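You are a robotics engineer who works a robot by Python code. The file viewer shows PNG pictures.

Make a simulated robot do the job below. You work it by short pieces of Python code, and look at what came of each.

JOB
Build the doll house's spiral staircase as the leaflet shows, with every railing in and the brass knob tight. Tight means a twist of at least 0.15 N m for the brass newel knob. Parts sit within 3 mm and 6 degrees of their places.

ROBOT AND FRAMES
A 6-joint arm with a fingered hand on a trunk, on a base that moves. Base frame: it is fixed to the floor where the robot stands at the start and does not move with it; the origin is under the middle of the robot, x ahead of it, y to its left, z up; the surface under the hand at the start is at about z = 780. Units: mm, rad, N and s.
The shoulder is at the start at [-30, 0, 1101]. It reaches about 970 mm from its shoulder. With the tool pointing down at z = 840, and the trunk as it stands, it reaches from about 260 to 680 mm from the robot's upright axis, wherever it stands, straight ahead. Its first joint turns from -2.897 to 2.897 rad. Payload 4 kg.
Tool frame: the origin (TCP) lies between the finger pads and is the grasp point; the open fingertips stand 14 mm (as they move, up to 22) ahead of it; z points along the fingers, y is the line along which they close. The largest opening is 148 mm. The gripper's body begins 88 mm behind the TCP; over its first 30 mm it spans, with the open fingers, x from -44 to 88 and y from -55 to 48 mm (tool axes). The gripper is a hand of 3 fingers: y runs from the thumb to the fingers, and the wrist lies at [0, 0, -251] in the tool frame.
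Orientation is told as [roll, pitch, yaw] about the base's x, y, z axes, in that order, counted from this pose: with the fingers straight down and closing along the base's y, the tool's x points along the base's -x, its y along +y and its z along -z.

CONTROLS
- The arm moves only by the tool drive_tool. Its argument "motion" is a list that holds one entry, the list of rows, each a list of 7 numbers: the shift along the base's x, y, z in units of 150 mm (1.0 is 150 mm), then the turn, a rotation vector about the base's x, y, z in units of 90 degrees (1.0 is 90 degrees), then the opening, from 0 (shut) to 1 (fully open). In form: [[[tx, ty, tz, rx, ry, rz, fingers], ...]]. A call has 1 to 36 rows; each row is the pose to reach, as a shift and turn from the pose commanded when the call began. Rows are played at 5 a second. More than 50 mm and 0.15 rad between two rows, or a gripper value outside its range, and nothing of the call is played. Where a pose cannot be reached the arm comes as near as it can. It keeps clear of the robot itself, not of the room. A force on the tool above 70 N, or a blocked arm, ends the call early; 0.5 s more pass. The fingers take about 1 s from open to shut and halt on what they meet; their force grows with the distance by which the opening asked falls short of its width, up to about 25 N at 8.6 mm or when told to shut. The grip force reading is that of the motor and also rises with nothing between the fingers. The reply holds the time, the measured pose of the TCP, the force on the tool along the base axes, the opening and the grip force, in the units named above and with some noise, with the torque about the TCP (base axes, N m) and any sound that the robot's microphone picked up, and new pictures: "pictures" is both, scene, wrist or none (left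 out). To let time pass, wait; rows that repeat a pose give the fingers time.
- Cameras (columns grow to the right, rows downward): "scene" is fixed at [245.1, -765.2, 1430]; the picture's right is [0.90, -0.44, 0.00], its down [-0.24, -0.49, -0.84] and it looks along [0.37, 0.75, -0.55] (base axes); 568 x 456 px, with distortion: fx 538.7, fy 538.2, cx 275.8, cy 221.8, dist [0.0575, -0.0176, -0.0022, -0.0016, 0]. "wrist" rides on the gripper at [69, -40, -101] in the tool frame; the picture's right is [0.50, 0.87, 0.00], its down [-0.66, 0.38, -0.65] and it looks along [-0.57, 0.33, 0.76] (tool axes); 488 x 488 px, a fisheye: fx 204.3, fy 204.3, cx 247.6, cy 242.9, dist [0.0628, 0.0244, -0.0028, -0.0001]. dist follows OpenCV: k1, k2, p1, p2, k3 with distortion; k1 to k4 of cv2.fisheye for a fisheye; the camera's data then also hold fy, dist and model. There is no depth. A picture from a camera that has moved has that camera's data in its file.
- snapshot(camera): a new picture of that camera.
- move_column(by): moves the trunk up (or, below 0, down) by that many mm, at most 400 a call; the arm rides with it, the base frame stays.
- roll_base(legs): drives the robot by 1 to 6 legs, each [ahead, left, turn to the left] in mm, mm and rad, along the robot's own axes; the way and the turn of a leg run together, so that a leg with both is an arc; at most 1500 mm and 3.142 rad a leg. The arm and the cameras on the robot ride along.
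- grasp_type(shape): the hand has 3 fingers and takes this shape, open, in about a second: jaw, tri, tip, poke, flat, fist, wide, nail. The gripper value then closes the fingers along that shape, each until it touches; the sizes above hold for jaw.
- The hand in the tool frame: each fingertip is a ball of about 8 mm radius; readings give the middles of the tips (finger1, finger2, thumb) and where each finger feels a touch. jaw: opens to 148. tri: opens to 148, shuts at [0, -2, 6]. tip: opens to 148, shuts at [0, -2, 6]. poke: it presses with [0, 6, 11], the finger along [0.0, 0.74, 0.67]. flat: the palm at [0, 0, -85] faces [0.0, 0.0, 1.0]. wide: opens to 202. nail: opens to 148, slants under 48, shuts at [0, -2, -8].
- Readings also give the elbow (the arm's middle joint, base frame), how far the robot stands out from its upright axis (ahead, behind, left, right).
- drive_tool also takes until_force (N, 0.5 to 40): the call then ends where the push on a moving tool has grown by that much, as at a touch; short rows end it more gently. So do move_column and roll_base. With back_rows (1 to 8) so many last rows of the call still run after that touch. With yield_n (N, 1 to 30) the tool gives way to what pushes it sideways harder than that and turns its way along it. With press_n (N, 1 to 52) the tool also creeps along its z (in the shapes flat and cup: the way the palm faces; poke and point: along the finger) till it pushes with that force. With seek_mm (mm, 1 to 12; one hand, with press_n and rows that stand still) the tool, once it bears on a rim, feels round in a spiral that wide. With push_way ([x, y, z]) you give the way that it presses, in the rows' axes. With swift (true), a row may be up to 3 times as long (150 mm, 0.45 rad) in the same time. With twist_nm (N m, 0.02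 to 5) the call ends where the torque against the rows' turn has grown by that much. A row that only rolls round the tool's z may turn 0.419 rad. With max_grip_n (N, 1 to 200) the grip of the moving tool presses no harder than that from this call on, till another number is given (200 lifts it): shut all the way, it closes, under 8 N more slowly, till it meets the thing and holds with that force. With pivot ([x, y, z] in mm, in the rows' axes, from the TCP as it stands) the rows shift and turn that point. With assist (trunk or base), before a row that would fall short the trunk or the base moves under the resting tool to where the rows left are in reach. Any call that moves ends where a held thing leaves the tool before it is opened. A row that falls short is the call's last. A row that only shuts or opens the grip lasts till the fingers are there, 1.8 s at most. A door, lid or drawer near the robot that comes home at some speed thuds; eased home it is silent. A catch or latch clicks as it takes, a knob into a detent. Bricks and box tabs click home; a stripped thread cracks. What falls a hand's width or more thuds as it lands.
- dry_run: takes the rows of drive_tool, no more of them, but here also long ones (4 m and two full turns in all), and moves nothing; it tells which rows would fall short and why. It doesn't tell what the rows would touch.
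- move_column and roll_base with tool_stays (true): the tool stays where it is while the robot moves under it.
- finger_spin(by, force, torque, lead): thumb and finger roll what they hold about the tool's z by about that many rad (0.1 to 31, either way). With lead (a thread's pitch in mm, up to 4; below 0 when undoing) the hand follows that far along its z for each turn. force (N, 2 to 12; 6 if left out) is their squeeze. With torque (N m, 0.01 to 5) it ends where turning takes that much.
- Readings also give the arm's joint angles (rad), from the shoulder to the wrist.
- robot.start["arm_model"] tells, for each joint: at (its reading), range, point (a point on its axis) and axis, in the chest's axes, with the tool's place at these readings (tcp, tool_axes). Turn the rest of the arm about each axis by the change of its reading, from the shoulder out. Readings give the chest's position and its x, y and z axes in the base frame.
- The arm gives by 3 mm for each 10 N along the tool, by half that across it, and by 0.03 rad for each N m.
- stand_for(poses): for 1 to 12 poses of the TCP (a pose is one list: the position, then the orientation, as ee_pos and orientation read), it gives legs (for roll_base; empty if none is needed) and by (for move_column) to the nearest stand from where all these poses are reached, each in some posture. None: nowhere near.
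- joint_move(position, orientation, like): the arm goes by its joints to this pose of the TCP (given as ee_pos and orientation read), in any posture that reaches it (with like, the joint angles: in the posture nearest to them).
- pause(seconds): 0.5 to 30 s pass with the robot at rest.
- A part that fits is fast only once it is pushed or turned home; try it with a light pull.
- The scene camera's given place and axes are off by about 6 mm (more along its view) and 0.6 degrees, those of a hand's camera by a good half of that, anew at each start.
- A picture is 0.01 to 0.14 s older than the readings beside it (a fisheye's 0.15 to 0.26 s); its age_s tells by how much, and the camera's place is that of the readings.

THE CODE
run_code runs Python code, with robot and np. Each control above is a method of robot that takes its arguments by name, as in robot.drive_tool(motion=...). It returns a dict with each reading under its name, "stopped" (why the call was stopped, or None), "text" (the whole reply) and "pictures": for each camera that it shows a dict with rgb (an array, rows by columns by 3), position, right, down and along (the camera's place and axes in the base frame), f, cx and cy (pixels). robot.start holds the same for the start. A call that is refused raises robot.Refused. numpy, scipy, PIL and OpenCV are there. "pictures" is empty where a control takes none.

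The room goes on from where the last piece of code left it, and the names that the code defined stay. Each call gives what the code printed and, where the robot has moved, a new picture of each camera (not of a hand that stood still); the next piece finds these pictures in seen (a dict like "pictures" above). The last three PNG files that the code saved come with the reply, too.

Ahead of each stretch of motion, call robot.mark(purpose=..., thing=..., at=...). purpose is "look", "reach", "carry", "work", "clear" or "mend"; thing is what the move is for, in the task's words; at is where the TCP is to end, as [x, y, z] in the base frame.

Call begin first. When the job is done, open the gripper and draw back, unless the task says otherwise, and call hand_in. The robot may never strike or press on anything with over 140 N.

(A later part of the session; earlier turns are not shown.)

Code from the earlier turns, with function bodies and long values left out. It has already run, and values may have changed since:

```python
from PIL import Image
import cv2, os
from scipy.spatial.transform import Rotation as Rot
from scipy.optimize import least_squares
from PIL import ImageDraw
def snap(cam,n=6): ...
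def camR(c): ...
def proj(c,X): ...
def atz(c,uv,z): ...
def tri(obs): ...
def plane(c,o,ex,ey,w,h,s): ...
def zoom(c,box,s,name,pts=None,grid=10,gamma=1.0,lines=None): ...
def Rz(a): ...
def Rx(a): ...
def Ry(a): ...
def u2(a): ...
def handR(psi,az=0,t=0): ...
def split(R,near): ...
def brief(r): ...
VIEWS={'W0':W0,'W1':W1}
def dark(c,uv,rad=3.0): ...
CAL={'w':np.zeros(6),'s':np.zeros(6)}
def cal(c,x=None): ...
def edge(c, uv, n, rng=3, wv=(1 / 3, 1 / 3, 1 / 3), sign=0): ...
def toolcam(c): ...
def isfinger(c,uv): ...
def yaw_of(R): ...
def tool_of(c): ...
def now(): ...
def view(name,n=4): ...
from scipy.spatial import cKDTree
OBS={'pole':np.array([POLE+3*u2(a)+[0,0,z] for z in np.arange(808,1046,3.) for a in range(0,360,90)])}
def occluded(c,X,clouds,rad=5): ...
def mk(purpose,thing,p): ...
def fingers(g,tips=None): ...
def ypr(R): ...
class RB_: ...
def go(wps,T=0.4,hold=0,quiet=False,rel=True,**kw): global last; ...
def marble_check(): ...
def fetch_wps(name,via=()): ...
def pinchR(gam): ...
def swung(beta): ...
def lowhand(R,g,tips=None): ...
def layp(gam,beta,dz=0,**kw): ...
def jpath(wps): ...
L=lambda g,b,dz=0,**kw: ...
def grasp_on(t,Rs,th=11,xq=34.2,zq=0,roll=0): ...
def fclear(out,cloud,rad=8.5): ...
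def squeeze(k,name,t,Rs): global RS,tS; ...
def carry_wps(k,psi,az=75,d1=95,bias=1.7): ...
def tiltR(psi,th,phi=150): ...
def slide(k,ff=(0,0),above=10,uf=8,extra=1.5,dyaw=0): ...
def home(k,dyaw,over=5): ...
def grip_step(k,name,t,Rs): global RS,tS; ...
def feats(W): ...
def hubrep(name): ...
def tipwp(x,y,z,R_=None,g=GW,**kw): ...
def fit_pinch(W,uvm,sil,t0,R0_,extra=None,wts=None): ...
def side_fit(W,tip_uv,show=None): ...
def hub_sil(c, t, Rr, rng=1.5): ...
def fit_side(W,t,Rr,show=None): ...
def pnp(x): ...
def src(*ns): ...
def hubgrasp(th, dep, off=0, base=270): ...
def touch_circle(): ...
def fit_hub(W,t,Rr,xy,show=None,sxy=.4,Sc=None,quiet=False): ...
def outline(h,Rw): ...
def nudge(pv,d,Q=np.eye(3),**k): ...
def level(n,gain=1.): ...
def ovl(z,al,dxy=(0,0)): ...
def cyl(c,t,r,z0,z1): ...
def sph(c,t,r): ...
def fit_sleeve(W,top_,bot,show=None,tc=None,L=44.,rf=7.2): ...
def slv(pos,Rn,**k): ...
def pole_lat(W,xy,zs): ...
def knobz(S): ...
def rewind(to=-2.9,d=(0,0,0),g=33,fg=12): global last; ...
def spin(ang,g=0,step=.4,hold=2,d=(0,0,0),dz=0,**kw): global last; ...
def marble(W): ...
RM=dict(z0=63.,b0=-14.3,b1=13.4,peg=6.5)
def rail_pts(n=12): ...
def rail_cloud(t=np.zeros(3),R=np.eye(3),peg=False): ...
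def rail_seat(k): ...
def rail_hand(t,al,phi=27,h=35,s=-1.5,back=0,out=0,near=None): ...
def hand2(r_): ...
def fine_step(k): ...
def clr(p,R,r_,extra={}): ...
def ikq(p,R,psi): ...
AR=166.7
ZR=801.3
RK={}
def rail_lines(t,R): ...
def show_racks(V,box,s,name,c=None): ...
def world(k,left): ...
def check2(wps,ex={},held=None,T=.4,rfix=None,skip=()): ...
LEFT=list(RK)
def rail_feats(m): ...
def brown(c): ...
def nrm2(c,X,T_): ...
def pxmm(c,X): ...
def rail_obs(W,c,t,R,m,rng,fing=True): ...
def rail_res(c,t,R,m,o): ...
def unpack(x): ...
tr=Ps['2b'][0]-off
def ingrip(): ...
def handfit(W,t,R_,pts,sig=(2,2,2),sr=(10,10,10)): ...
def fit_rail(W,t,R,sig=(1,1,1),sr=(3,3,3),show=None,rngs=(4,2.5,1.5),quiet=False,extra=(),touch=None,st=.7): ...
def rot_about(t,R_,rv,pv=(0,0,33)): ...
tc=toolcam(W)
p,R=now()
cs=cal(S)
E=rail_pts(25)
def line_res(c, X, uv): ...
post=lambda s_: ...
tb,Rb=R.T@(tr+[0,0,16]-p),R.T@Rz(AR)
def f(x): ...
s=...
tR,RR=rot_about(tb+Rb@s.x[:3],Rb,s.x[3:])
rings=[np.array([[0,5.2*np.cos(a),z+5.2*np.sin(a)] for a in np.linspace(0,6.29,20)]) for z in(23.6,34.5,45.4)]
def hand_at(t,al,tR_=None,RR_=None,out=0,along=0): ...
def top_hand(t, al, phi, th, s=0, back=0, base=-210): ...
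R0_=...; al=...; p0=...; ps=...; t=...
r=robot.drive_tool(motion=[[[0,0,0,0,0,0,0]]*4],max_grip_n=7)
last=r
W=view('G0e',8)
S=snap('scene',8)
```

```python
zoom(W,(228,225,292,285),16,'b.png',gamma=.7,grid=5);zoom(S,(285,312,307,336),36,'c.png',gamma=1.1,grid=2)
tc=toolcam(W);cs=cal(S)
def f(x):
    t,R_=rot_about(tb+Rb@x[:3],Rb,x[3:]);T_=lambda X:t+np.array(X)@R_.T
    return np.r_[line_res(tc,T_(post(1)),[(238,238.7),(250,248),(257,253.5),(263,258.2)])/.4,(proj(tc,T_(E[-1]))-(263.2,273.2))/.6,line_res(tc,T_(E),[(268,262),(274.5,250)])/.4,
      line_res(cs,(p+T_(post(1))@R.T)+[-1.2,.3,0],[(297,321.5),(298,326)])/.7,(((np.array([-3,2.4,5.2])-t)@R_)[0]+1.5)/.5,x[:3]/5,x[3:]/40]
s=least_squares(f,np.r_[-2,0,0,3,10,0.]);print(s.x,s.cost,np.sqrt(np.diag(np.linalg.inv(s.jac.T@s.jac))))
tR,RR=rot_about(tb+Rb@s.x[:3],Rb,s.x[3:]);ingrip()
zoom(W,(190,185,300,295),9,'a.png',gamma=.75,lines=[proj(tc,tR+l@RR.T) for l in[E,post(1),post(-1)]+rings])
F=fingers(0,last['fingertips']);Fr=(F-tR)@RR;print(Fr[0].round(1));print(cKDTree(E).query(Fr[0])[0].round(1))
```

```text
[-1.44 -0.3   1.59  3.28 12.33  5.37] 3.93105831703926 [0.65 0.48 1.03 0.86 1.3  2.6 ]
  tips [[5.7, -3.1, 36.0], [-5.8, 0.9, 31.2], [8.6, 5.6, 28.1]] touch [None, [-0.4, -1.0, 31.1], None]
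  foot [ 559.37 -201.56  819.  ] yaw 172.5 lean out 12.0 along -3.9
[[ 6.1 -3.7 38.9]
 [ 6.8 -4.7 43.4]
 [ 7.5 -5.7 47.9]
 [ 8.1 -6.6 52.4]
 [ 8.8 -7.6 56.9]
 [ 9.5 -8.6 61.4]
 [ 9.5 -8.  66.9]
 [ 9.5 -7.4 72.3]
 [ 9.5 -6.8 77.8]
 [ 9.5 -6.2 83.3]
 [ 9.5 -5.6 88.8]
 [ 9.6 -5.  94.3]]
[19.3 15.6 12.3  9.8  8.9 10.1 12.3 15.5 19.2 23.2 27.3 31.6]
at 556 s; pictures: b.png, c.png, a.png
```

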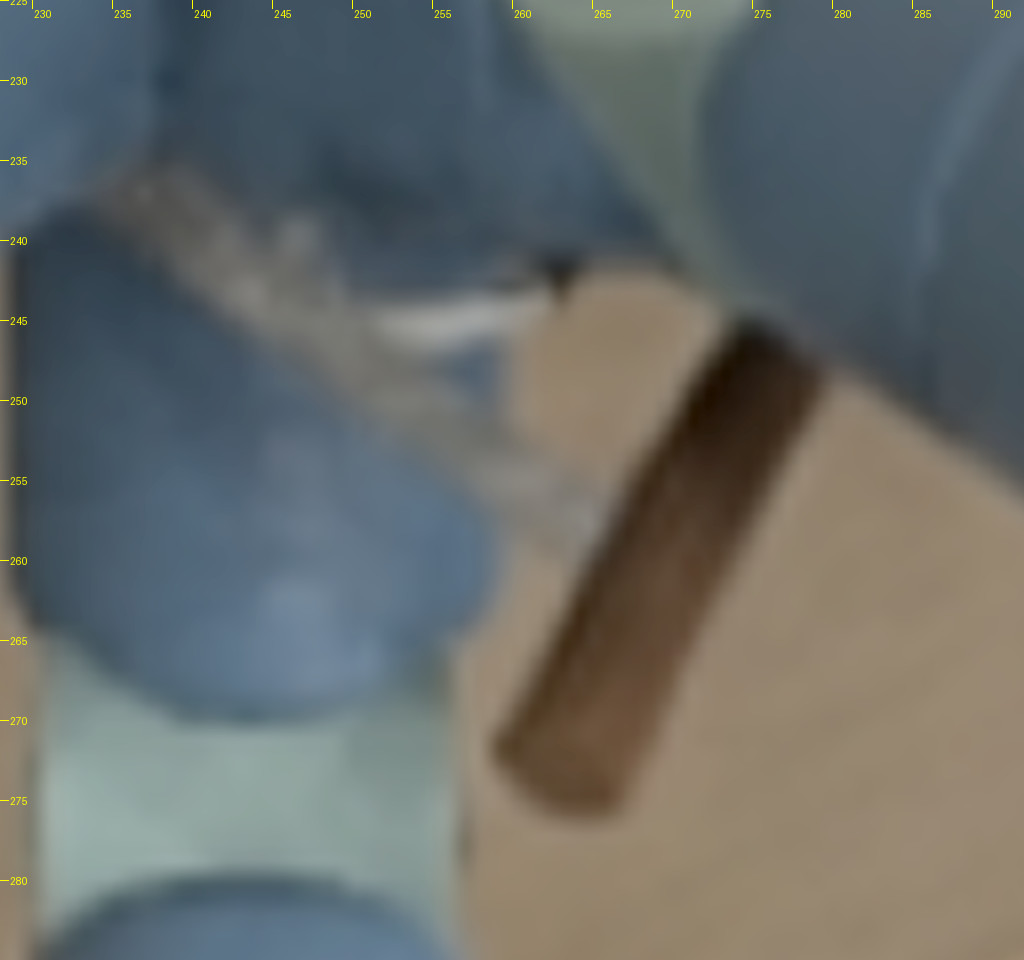

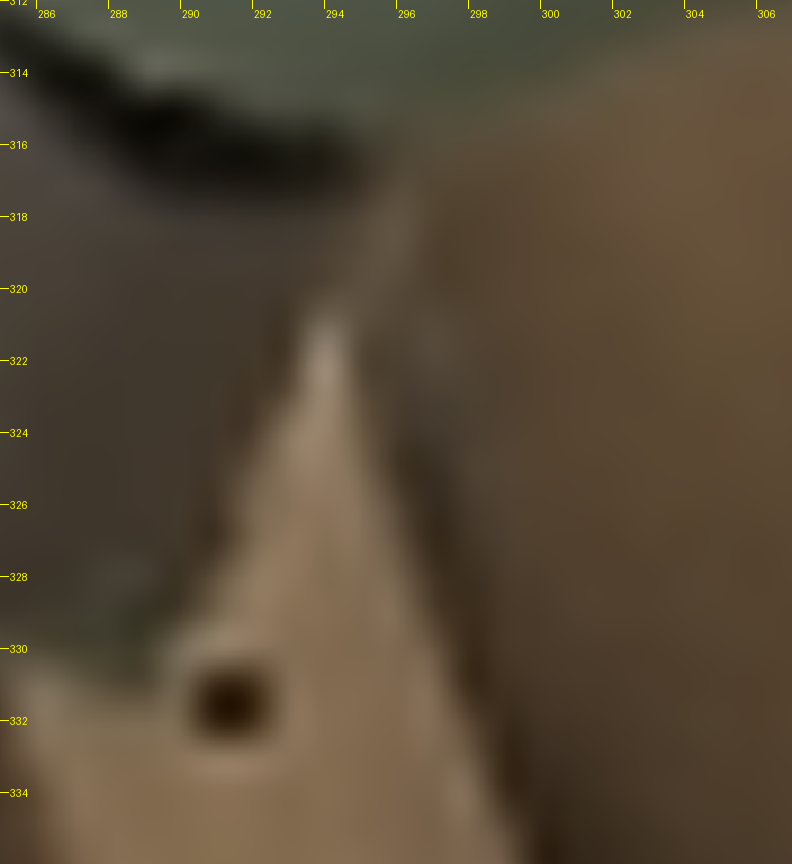

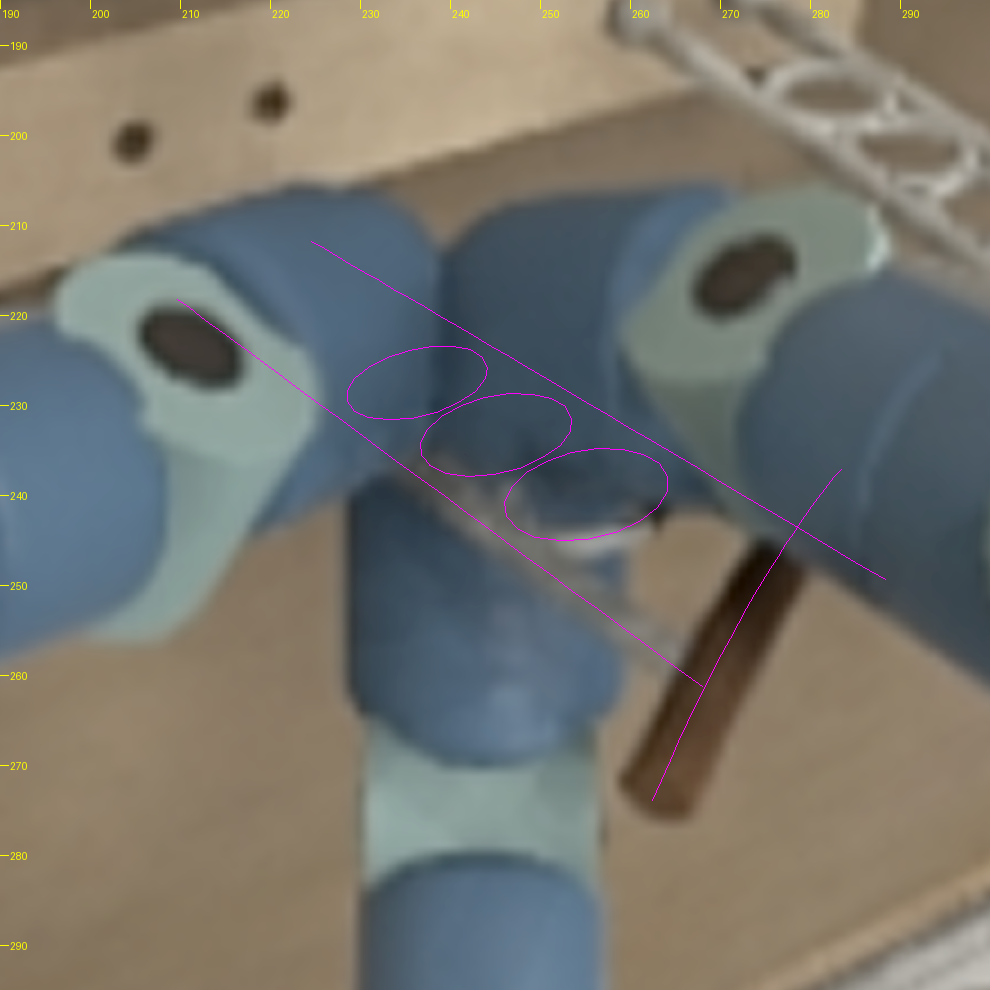

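```python
cw=cal(W);h1=dark(W,(204.8,200.7),4);h0=dark(W,(220,196.3),4);hs=dark(S,(291.3,331.5),2.5)
print(tri([(cw,h1),(cs,hs)]))
for z in(800,801,802): a,b=atz(cw,h1,z),atz(cw,h0,z);print(a,b,np.linalg.norm(a-b),atz(cs,hs,z))
H1=atz(cw,h1,800.8);H0=atz(cw,h0,800.8);dS=atz(cs,hs,800.8)-H1;print('scene-fk',dS)
for s_ in(1,-1): print(s_,[proj(cs,p+R@(tR+RR@[0,s_*6.45,z])+dS).round(1).tolist() for z in(10,1.2,-4,-8)])
S=snap('scene',30);im=S['f32'];g=dict(S);g['rgb']=np.clip((im-[60,45,30])*3.2,0,255).astype(np.uint8)
zoom(g,(285,312,307,336),36,'c.png',gamma=1,grid=2,pts=[proj(cs,p+R@(tR+RR@[0,s_*6.45,z])+dS) for z in(10,1.2,-4,-8) for s_ in(1,-1)])
```

```text
(array([ 548.27, -205.73,  805.41]), [array([-0.34, -0.46]), array([ 0.18, -0.2 ])])
[ 552.1  -204.77  800.  ] [ 554.99 -192.04  800.  ] 13.053718596200621 [ 550.39 -201.17  800.  ]
[ 551.49 -204.93  801.  ] [ 554.35 -192.29  801.  ] 12.958541930867925 [ 549.91 -202.06  801.  ]
[ 550.87 -205.09  802.  ] [ 553.71 -192.54  802.  ] 12.863365265535148 [ 549.44 -202.96  802.  ]
scene-fk [-1.6   3.01  0.  ]
1 [[294.8, 318.5], [295.9, 322.5], [296.6, 324.8], [297.1, 326.5]]
-1 [[292.2, 313.7], [293.3, 317.6], [294.0, 319.9], [294.4, 321.6]]
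at 556 s; pictures: c.png
```

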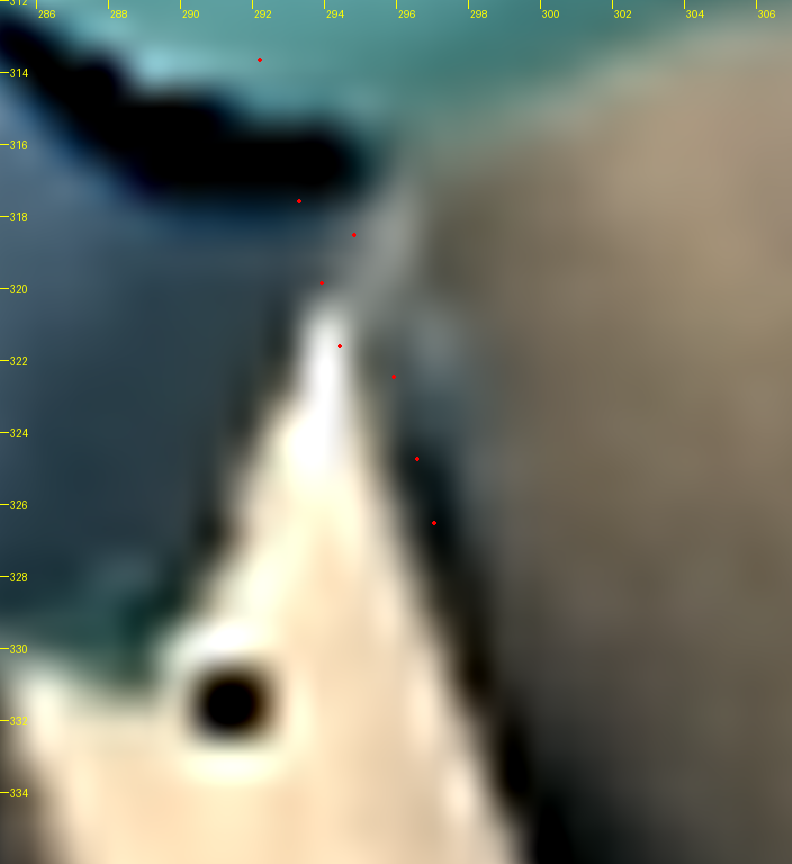

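```python
H1=atz(cw,h1,801.3);H0=atz(cw,h0,801.3);HM=(H0+H1)/2;dS=atz(cs,hs,801.3)-H1
def f(x):
    t,R_=rot_about(tb+Rb@x[:3],Rb,x[3:]);T_=lambda X:t+np.array(X)@R_.T
    return np.r_[line_res(tc,T_(post(1)),[(238,238.7),(250,248),(257,253.5),(263,258.2)])/.4,(proj(tc,T_(E[-1]))-(263.2,273.2))/.6,line_res(tc,T_(E),[(268,262),(274.5,250)])/.4,
      (proj(cs,(p+T_([0,6.45,1.2])@R.T)+dS)-(296.9,322.2))/[.4,.8],(((np.array([-3,2.4,5.2])-t)@R_)[0]+1.2)/.7,x[:3]/5,x[3:]/40]
s=least_squares(f,s.x);print(s.x,s.cost,np.sqrt(np.diag(np.linalg.inv(s.jac.T@s.jac))));tR,RR=rot_about(tb+Rb@s.x[:3],Rb,s.x[3:]);ingrip()
RM['peg']=7.;tip=p+R@(tR+RR@[0,0,-7]);print('peg tips',tip,'holes',HM)
Q=Rz(-4.5)@Rot.from_rotvec(u2(AR)*np.radians(-2)).as_matrix();Rw=Q@R@RR;print(yaw_of(Rw),Rw[:,2]@Rz(AR))
w=nudge(tip,HM+[0,0,3.5]-tip,Q,t=.7);mk('mend','first railing',w['p']+[0,0,-10]);go([w],T=.2,hold=2,until_force=2)
W=view('G0f',8);S=snap('scene',30);p,R=now();cs=cal(S);cw=cal(W);print('tips',p+R@(tR+RR@[0,0,-7]))
def rail_wire(): return [E,post(1),post(-1)]+rings
zoom(W,(190,175,300,285),9,'a.png',gamma=.75,lines=[proj(toolcam(W),tR+l@RR.T) for l in rail_wire()],pts=proj(cw,[H0,H1]))
zoom(S,(280,316,302,340),36,'c.png',gamma=1,grid=2,pts=[proj(cs,p+R@(tR+RR@[0,s_*6.45,z])+dS) for z in(10,1.2,-7) for s_ in(1,-1)]+[hs])
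```

```text
[-2.2  -0.83  1.14  3.11 12.66  6.11] 4.014787499607723 [0.73 0.53 1.01 0.74 1.21 2.54]
  tips [[6.4, -2.7, 36.6], [-5.1, 1.4, 31.8], [9.4, 6.0, 28.7]] touch [None, [0.3, -0.6, 31.6], None]
  foot [ 560.45 -201.11  818.59] yaw 173.3 lean out 12.3 along -3.8
peg tips [ 561.89 -201.76  811.77] holes [ 552.73 -198.67  801.3 ]
168.30930188617003 [ 0.22 -0.03  0.98]
t:557.7 | force:[0.0, -0.2, 1.1] | torque:[0.03, 0.02, 0.01] | grip_width:6.8 | gripper_force:6.7 | fingertips:[[5.8, 1.6, 2.9], [-6.9, 4.8, 3.1], [0.2, -8.9, 5.0]] | joint angles:[0.536, 0.874, 0.0, 1.325, 0.614, 1.173, -1.873] {'mean force': [0.0, -0.39, -0.09], 'touch': [None, [-2.9, 1.6, 4.9], None], "joints allow a turn about the tool's z of": [4.887, -1.047]}
  at [ 540.39 -198.56  845.22] psi -47.7 miss [-0.18 -0.85 -0.8 ] fk-cmd [ 0.52  0.33 -0.33] rows 7
tips [ 552.33 -199.64  803.93]
at 558 s; pictures: scene, wrist, a.png, c.png
```

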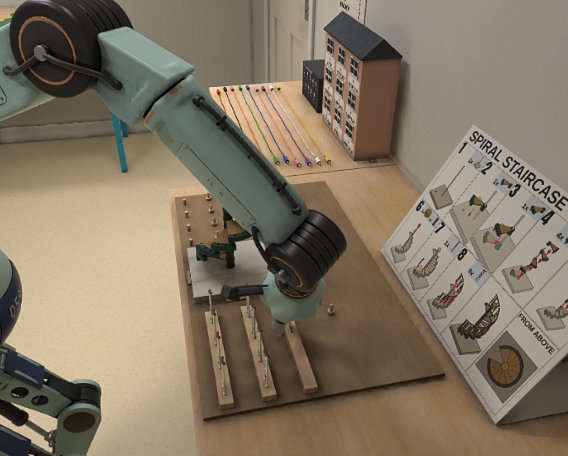

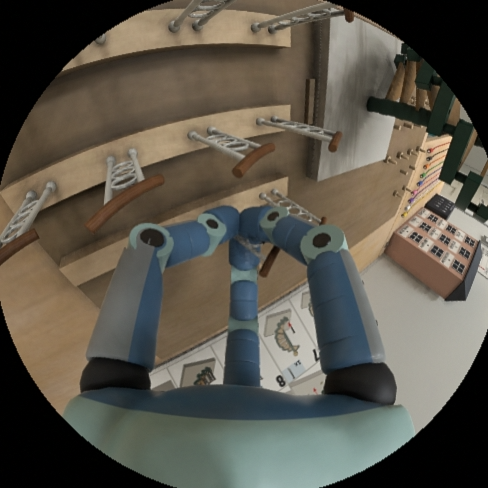

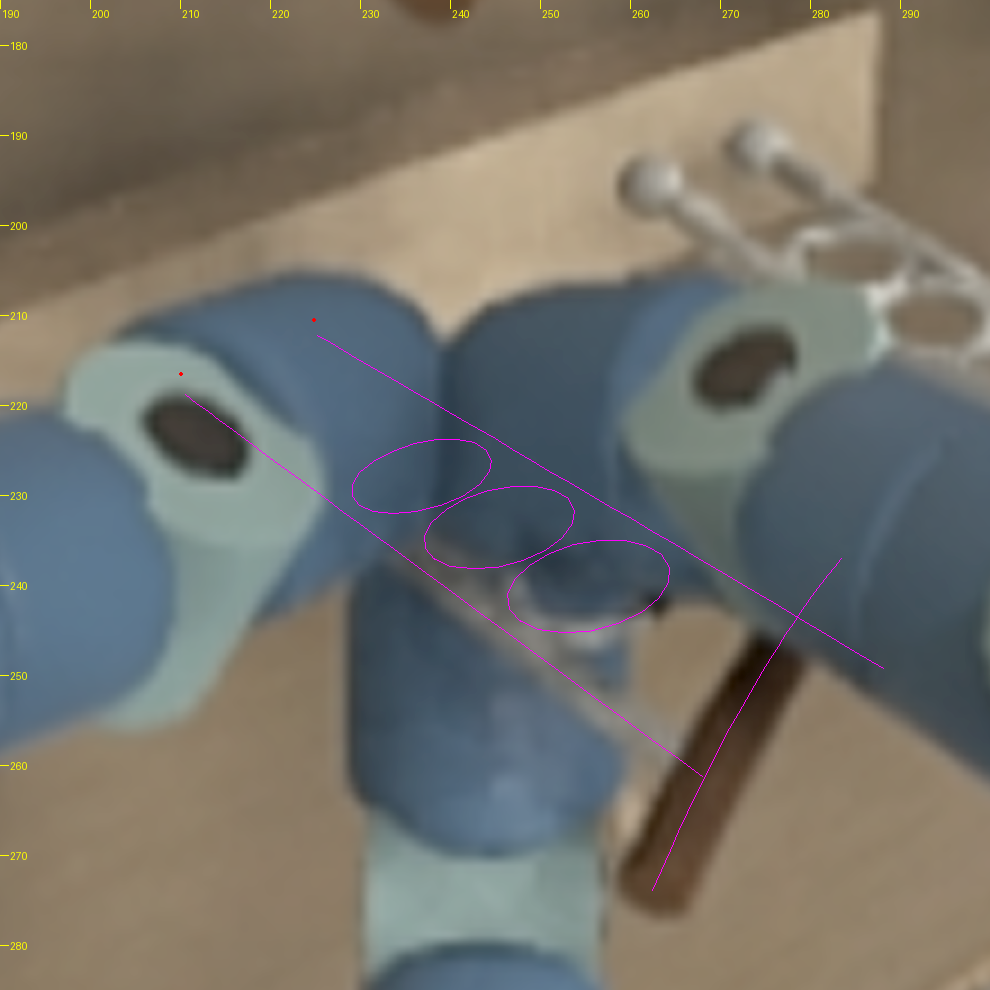

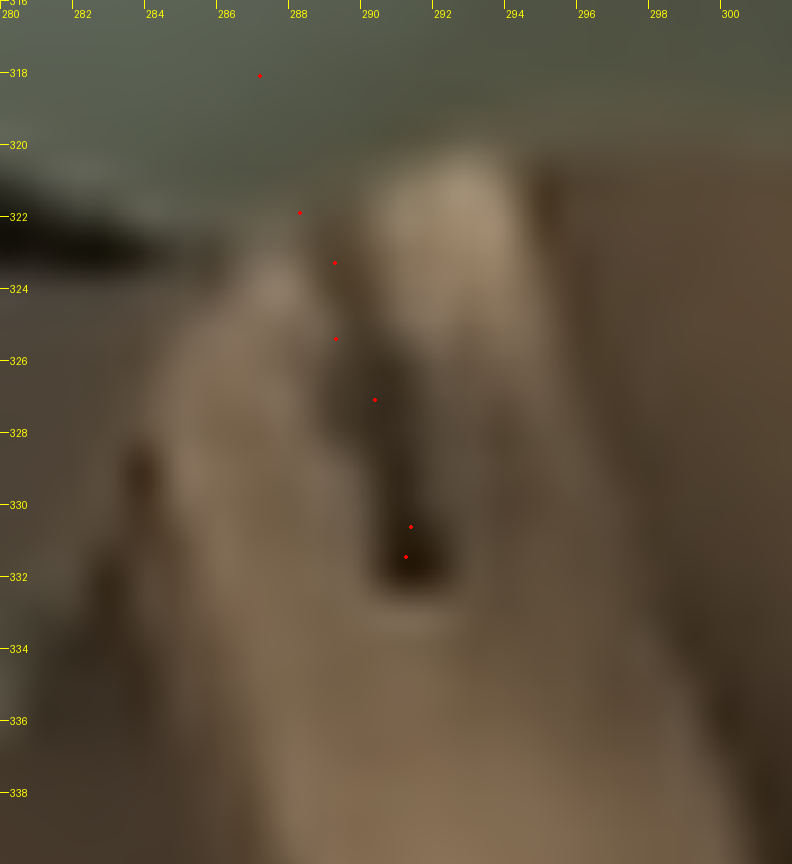

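```python
def ball(W,uv,rad=3.2):
    # centre of a foot's collar: bluish-grey blob on the tan rack
    uv=np.array(uv,float);g=W['f32'][...,2]/(W['f32'][...,0]+1)
    for it in range(6):
        u,v=np.meshgrid(np.arange(-rad,rad+.01,.25),np.arange(-rad,rad+.01,.25));m=u*u+v*v<=rad*rad;a=cv2.remap(g,(u+uv[0]).astype(np.float32),(v+uv[1]).astype(np.float32),cv2.INTER_CUBIC)
        w=np.clip(a-.76,0,.1)*m;uv=uv+np.array([(w*u).sum(),(w*v).sum()])/w.sum()
    return uv
for v,uvs in(('G0e',[(261,186.5),(273,183.5)]),('G0f',[(262.3,195.5),(274.5,191)])):
    V=VIEWS[v];print([(ball(V,u,4).round(1),atz(cal(V),ball(V,u,4),802.5).round(2)) for u in uvs])
print((p+R@(tR+RR@[0,0,-7])-HM)@Rz(AR),(p+R@(tR+RR@[0,6.45,-7])-H1)@Rz(AR),(p+R@(tR+RR@[0,-6.45,-7])-H0)@Rz(AR))
```

```text
[(array([261.4, 186.8]), array([ 563.08, -155.21,  802.5 ])), (array([273.8, 183.8]), array([ 566.03, -142.28,  802.5 ]))]
[(array([263.5, 195.6]), array([ 561.37, -156.56,  802.5 ])), (array([275. , 191.2]), array([ 563.97, -144.49,  802.5 ]))]
[0.17 1.03 2.63] [0.07 1.01 2.86] [0.27 1.05 2.4 ]
at 558 s; pictures: none, as the robot has not moved
```

```python
def rackview(V,z=801.3,s=10,cen=None):
    o=HM+Rz(AR)@[22,25,0];o[2]=z;return plane(cal(V),o,-u2(AR+90),-u2(AR),110,44,s)
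ims=[rackview(VIEWS[v]) for v in('G0e','G0f')];im=Image.fromarray(np.concatenate(ims,0));d=ImageDraw.Draw(im)
for x_ in range(0,1100,50): d.line([(x_,430),(x_,450)],fill=(255,255,0));d.text((x_+2,450),str(25-x_//10),fill=(255,255,0))
for x_ in(185.5,314.5,686.5,815.5,940): d.line([(x_,0),(x_,880)],fill=(255,0,255))
for y_ in(120,220,320): d.line([(0,y_),(1100,y_)],fill=(255,0,255));d.line([(0,y_+440),(1100,y_+440)],fill=(255,0,255))
im.save('a.png')
```

```text
at 558 s; pictures: a.png
```

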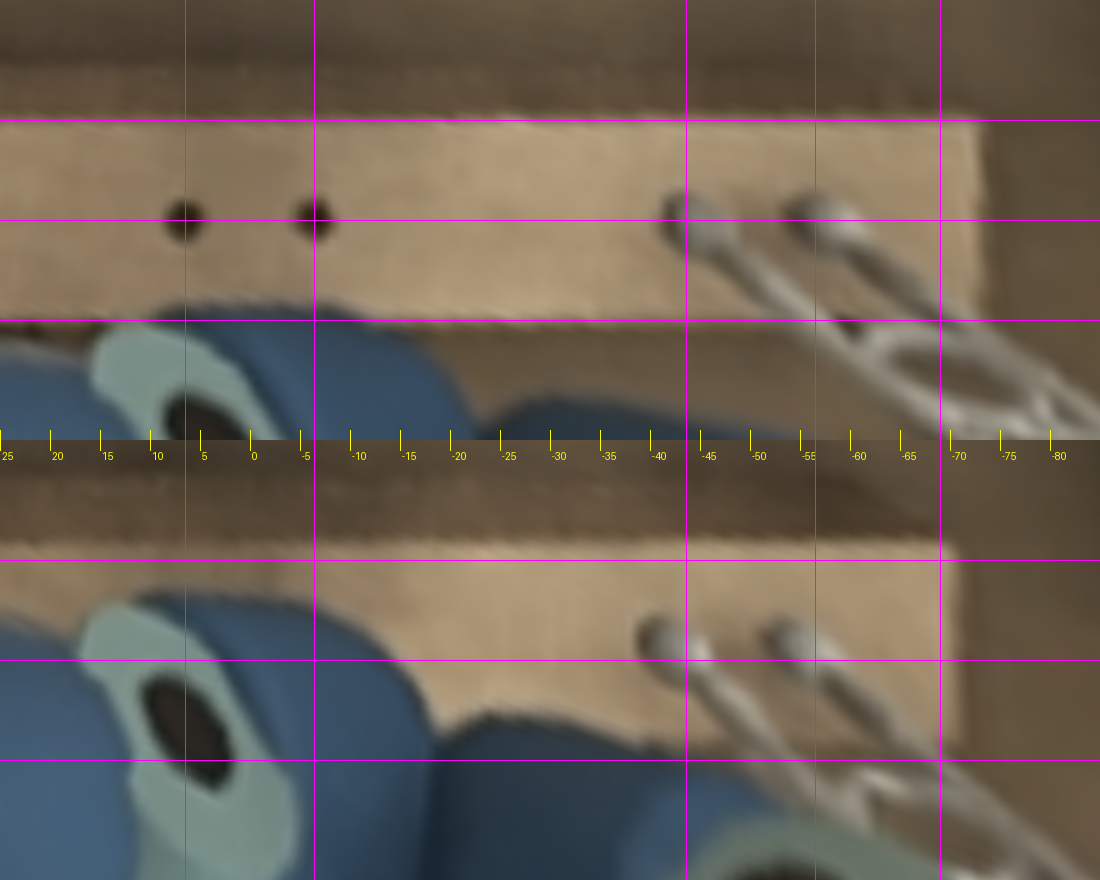

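```python
RG=dict(u0=-23.,L=194.,w=10.,pitch=62.)
def rack_edges(g):
    E_,N_=[],[];o=RK['2a']
    for i in range(3):
        for s_ in(1,-1):
            for u in np.linspace(g['u0']+4,g['u0']+g['L']-4,24): E_.append([i*g['pitch']+s_*g['w'],u,0]);N_.append([s_,0,0])
        for u,s_ in((g['u0'],-1),(g['u0']+g['L'],1)):
            for w in np.linspace(-7,7,6): E_.append([i*g['pitch']+w,u,0]);N_.append([0,s_,0])
    return o+np.array(E_)@Rz(AR).T,np.array(N_,float)@Rz(AR).T
def hand_mask(W,uv,m=2.):
    return isfinger(W,uv)|isfinger(W,uv+[0,m])|isfinger(W,uv+[m,0])|isfinger(W,uv-[m,0])|(uv[:,1]>383)|(np.hypot(*(uv-244).T)>258)|(uv.min(1)<4)|(uv.max(1)>483)
def loc_rack(W,free=False,show=None,sig=(2,.25),quiet=False):
    x=np.zeros(6);g=dict(RG);keys=['u0','L','w','pitch'] if free else [];x=np.r_[x,[g[k] for k in keys]]
    p,R=tool_of(W);S_=hand2(10);hs_=[p+S_[:54,:3]@R.T];rl=[rail_cloud(RK[n],Rz(AR)) for n in LEFT]+[v for k,v in OBS.items() if k[0]=='s']
    for rng in(5,2.5,1.5):
        g.update(zip(keys,x[6:]));E_,N_=rack_edges(g);c=cal(W,CAL['w']+x[:6]);uv,n=nrm2(c,E_,np.cross([0,0,1],N_));n*=np.sign(((proj(c,E_+.1*N_)-uv)*n).sum(1))[:,None]
        o,s_=edge(W,uv,n,rng,(.5,.5,0),-1);q=uv+o[:,None]*n;ok=(s_>14)&~hand_mask(W,q)&~occluded(c,E_,rl,5)&~occluded(c,E_,hs_,15)
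        def f(x):
            gg=dict(g);gg.update(zip(keys,x[6:]));E2=rack_edges(gg)[0] if keys else E_
            return np.r_[((proj(cal(W,CAL['w']+x[:6]),E2)-q)*n).sum(1)*ok/.4,x[:6]/np.repeat(sig,3)]
        s=least_squares(f,x,loss='soft_l1');x=s.x
    c1=cal(W,CAL['w']+x[:6]);c0=cal(W);Q=camR(c1).T@camR(c0);pw=c1['position']+Q@(p-c0['position']);Rw=Q@R
    if not quiet: print('  rack fix: tcp',pw,'minus fk',pw-p,'rot',x[3:6],'n',ok.sum(),'rms %.2f'%(.4*np.sqrt((s.fun[:len(ok)][ok]**2).mean())),x[6:])
    if show: zoom(W,(0,0,400,300),2.7,show,pts=proj(c1,E_)[ok],gamma=.8,grid=50)
    W['pw'],W['Rw'],W['cw']=pw,Rw,c1;return pw,Rw,c1
for v in('G0','G0b','G0e','G0f','S0'): loc_rack(VIEWS[v],free=True,show='a.png' if v=='G0f' else None)
```

```text
rack fix: tcp [ 548.48 -198.67  837.69] minus fk [ 0.48 -0.13  0.36] rot [ 0.13 -0.04  0.03] n 76 rms 0.11 [-23.53 195.01  10.04  61.61]
  rack fix: tcp [ 551.1  -201.16  839.13] minus fk [ 0.27 -0.06  0.21] rot [ 0.08 -0.03  0.02] n 84 rms 0.13 [-23.43 195.29  10.04  61.75]
  rack fix: tcp [ 549.47 -200.35  852.69] minus fk [-0.56 -0.01 -0.38] rot [ 0.01  0.08 -0.04] n 93 rms 0.25 [-23.88 195.58  10.06  61.83]
  rack fix: tcp [ 541.08 -198.68  845.76] minus fk [ 0.69 -0.12  0.54] rot [ 0.06 -0.05 -0.09] n 83 rms 0.13 [-22.51 194.39   9.94  61.34]
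  rack fix: tcp [ 636.13 -183.5   864.65] minus fk [-0.35  0.06 -0.03] rot [-0.04  0.03 -0.02] n 70 rms 0.09 [-22.76 175.26  10.12  62.18]
at 558 s; pictures: a.png
```

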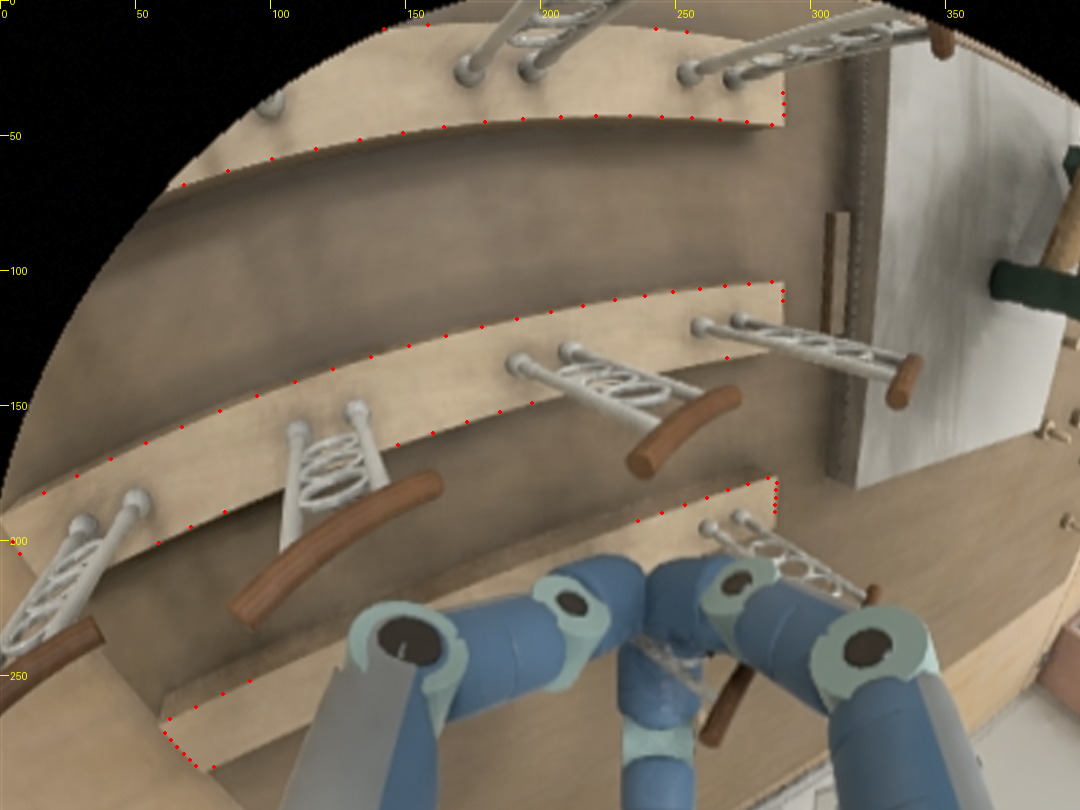

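```python
RG.update(u0=-23.,L=196.1,w=10.08,pitch=62.)
for v in('G0','G0b','G0c','G0d','G0e','G0f'): loc_rack(VIEWS[v])
for v in('G0d','G0e'):
    V=VIEWS[v];print([((atz(V['cw'],dark(V,u,4),ZR)-RK['2a'])@Rz(AR)).round(2) for u in(h0,h1)])
V=VIEWS['G0e'];H1=atz(V['cw'],h1,ZR);H0=atz(V['cw'],h0,ZR);HM=(H0+H1)/2;dS=atz(cs,hs,ZR)-H1;print('scene-rack',dS)
for v,uv in(('G0e',(296.9,322.2)),('G0f',(290.25,327))):
    V=VIEWS[v];print(v,proj(cs,V['pw']+V['Rw']@(tR+RR@[0,6.45,1.2])+dS),uv)
pw,Rw=W['pw'],W['Rw'];print((pw+Rw@(tR+RR@[0,6.45,-7])-H1)@Rz(AR),(pw+Rw@(tR+RR@[0,-6.45,-7])-H0)@Rz(AR))
```

```text
rack fix: tcp [ 547.74 -199.69  838.41] minus fk [-0.26 -1.15  1.09] rot [ 0.11 -0.03  0.04] n 77 rms 0.13 []
  rack fix: tcp [ 550.59 -201.97  839.64] minus fk [-0.24 -0.87  0.71] rot [ 0.09 -0.02  0.03] n 85 rms 0.13 []
  rack fix: tcp [ 548.91 -201.78  838.92] minus fk [-0.68 -0.73 -0.18] rot [ 0.02  0.01 -0.01] n 86 rms 0.13 []
  rack fix: tcp [ 549.01 -201.44  853.09] minus fk [-1.02 -1.1   0.02] rot [-0.01  0.1  -0.04] n 91 rms 0.25 []
  rack fix: tcp [ 549.02 -201.45  853.06] minus fk [-1.01 -1.11 -0.01] rot [-0.01  0.09 -0.04] n 91 rms 0.25 []
  rack fix: tcp [ 540.08 -198.95  846.95] minus fk [-0.31 -0.4   1.73] rot [ 0.03 -0.03 -0.09] n 86 rms 0.15 []
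[array([ 0.2 , 43.58,  0.  ]), array([ 0.07, 56.55,  0.  ])]
[array([ 0.2 , 43.62,  0.  ]), array([ 0.09, 56.54,  0.  ])]
scene-rack [-0.45  3.78  0.  ]
G0e [296.59 322.4 ] (296.9, 322.2)
G0f [290.63 325.89] (290.25, 327)
[-0.5   0.07  4.59] [-0.31  0.11  4.15]
at 558 s; pictures: none, as the robot has not moved
```

```python
p,R=now();go([dict(p=p+[0,0,-4],v=10),dict(p=p+[0,0,-8.6]-.8*u2(AR),v=8)],T=.2,hold=2,until_force=2)
W=view('G0g',8);S=snap('scene',20);cs=cal(S);pw,Rw,cw=loc_rack(W);print((pw+Rw@(tR+RR@[0,6.45,-7])-H1)@Rz(AR))
zoom(W,(190,175,300,285),9,'a.png',gamma=.75,lines=[proj(toolcam(W),tR+l@RR.T) for l in rail_wire()],pts=proj(cw,[H0,H1]))
zoom(S,(280,316,302,340),36,'c.png',gamma=.8,grid=2,pts=[proj(cs,pw+Rw@(tR+RR@[0,s_*6.45,z])+dS) for z in(10,1.2,-7) for s_ in(1,-1)]+[hs])
```

```text
t:559.5 | stopped:stopped in row 6: the force on the tool changed by as much as was asked; the commanded pose now lies on the row's line, as far along as the tool got | force:[-0.8, -0.7, -0.8] | torque:[-0.01, 0.02, 0.01] | grip_width:7.8 | gripper_force:7.3 | fingertips:[[5.8, 1.6, 2.9], [-6.9, 6.1, 4.1], [0.2, -8.9, 5.0]] | joint angles:[0.534, 0.887, 0.0, 1.321, 0.616, 1.166, -1.876] {'touch': [None, [-2.3, 1.2, 5.6], None], "joints allow a turn about the tool's z of": [4.887, -1.047], 'stopped in row 6': "the force on the tool changed by as much as was asked; the commanded pose now lies on the row's line, as far along as the tool got"}
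  at [ 540.74 -198.07  838.37] psi -47.7 miss [-0.43  0.67  1.74] fk-cmd [0. 0. 0.] rows 8
  rack fix: tcp [ 540.22 -199.17  839.39] minus fk [-0.52 -1.1   1.02] rot [ 0.11 -0.01  0.05] n 77 rms 0.13 []
[-0.7   0.3  -2.97]
at 560 s; pictures: scene, wrist, a.png, c.png
```

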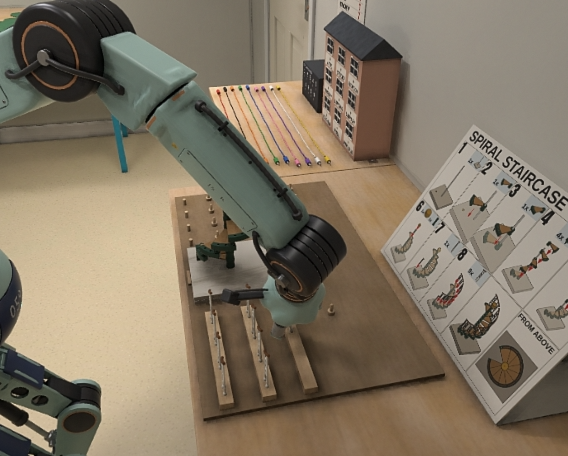

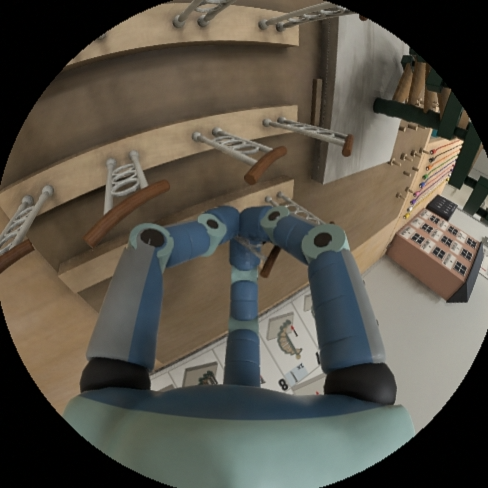

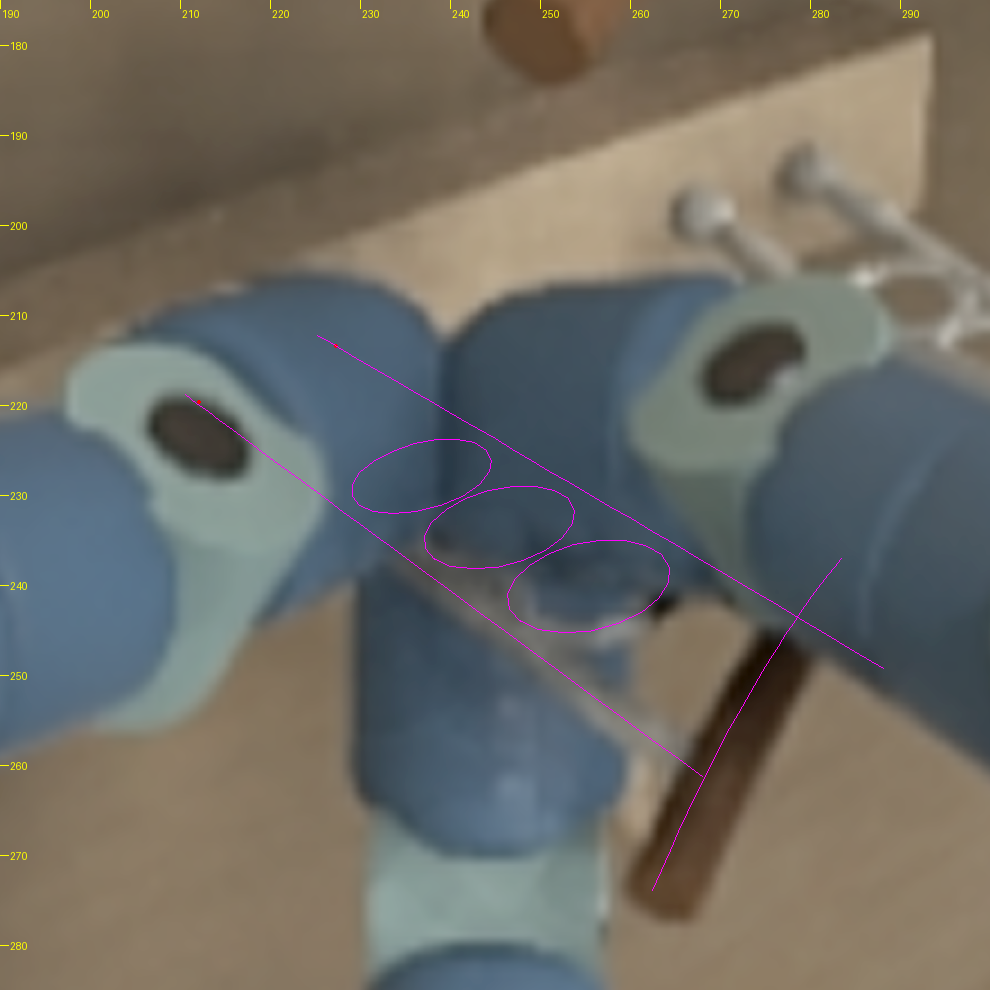

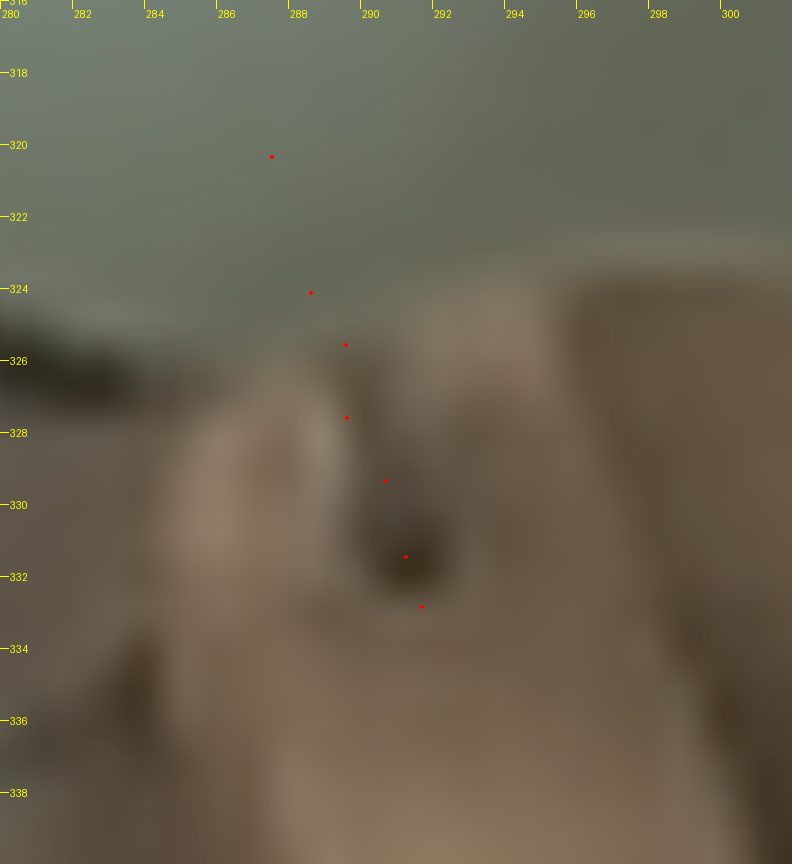

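```python
import inspect
W=view('cur0');S=snap('scene',8)
zoom(W,(0,0,488,488),2,'w.png',grid=50)
zoom(S,(0,0,568,456),2,'s.png',grid=50)
c=cal(S) if 'cal' in globals() else S
uv=proj(c,RK['2b']+[0,0,30]);print(uv)
zoom(S,(uv[0]-50,uv[1]-45,uv[0]+50,uv[1]+45),10,'s2.png',grid=10)
```

```text
[291.98 316.55]
at 560 s; pictures: w.png, s.png, s2.png
```

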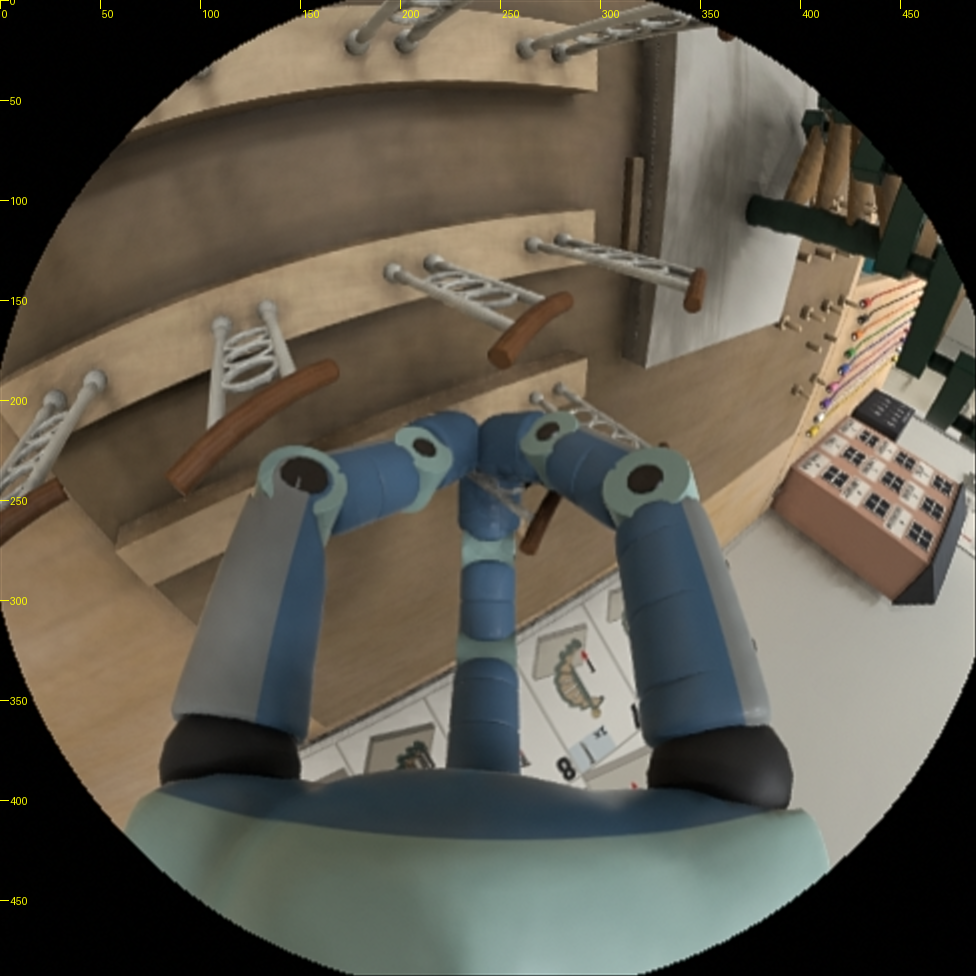

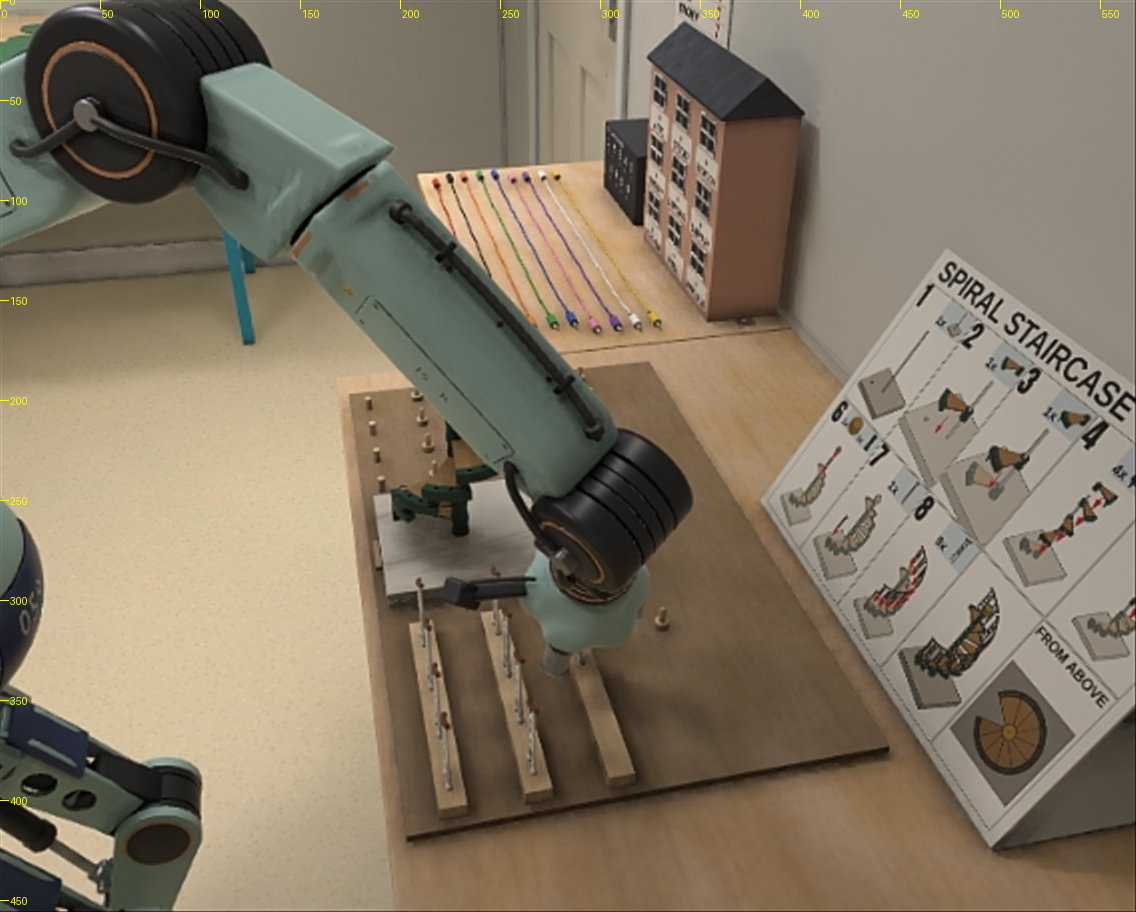

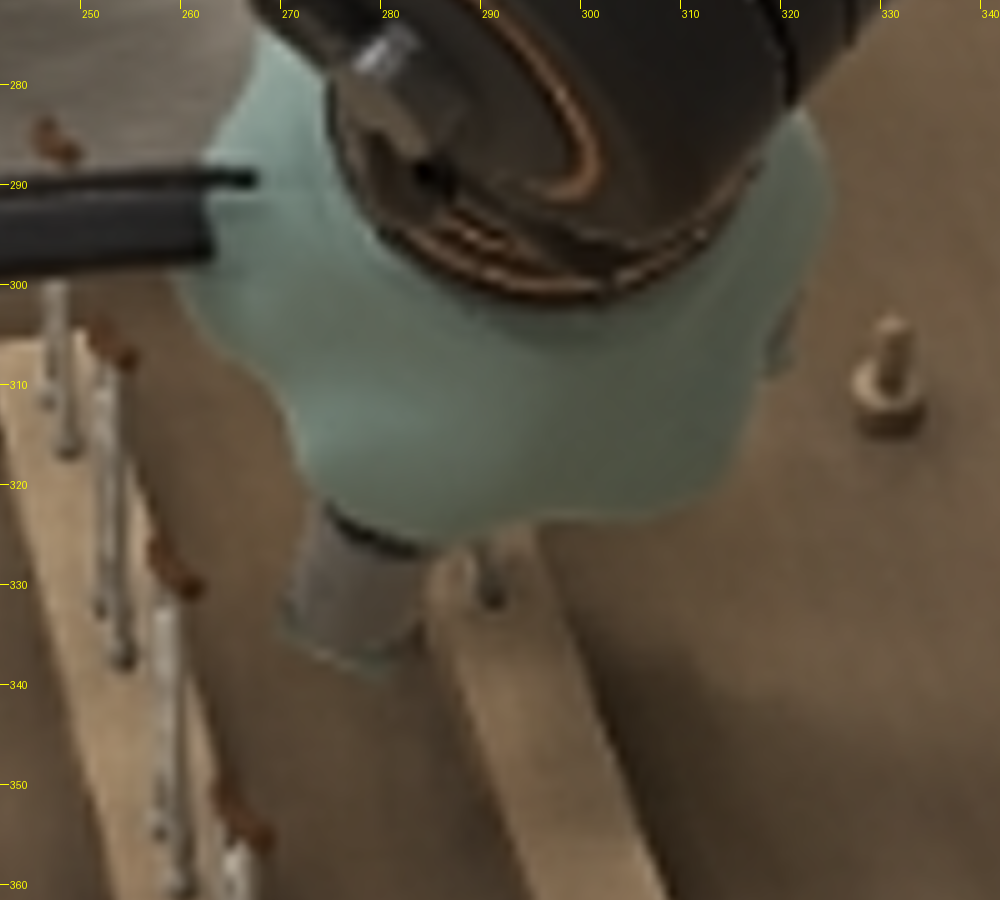

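```python
p,R=now()
pw,Rw,cw=loc_rack(W)
ingrip.__name__
Rr=Rw@RR; ft=pw+Rw@tR; print('foot',ft,'HM',HM,'RK',RK['2b'], 'foot-RK in rail frame',(ft-RK['2b'])@Rz(AR))
pin=pw+Rw@np.array([0,0,4.]); print('pinch in rail frame',(pin-RK['2b'])@Rz(AR))
print('rail axis',Rr[:,2]@Rz(AR))
```

```text
  rack fix: tcp [ 540.22 -199.17  839.38] minus fk [-0.52 -1.09  1.01] rot [ 0.1  -0.01  0.05] n 78 rms 0.13 []
foot [ 550.74 -199.7   804.92] HM [ 551.66 -199.81  801.3 ] RK [ 551.77 -199.86  801.3 ] foot-RK in rail frame [1.04 0.09 3.62]
pinch in rail frame [11.25 -0.1  34.67]
rail axis [ 0.22 -0.03  0.98]
at 560 s; pictures: none, as the robot has not moved
```

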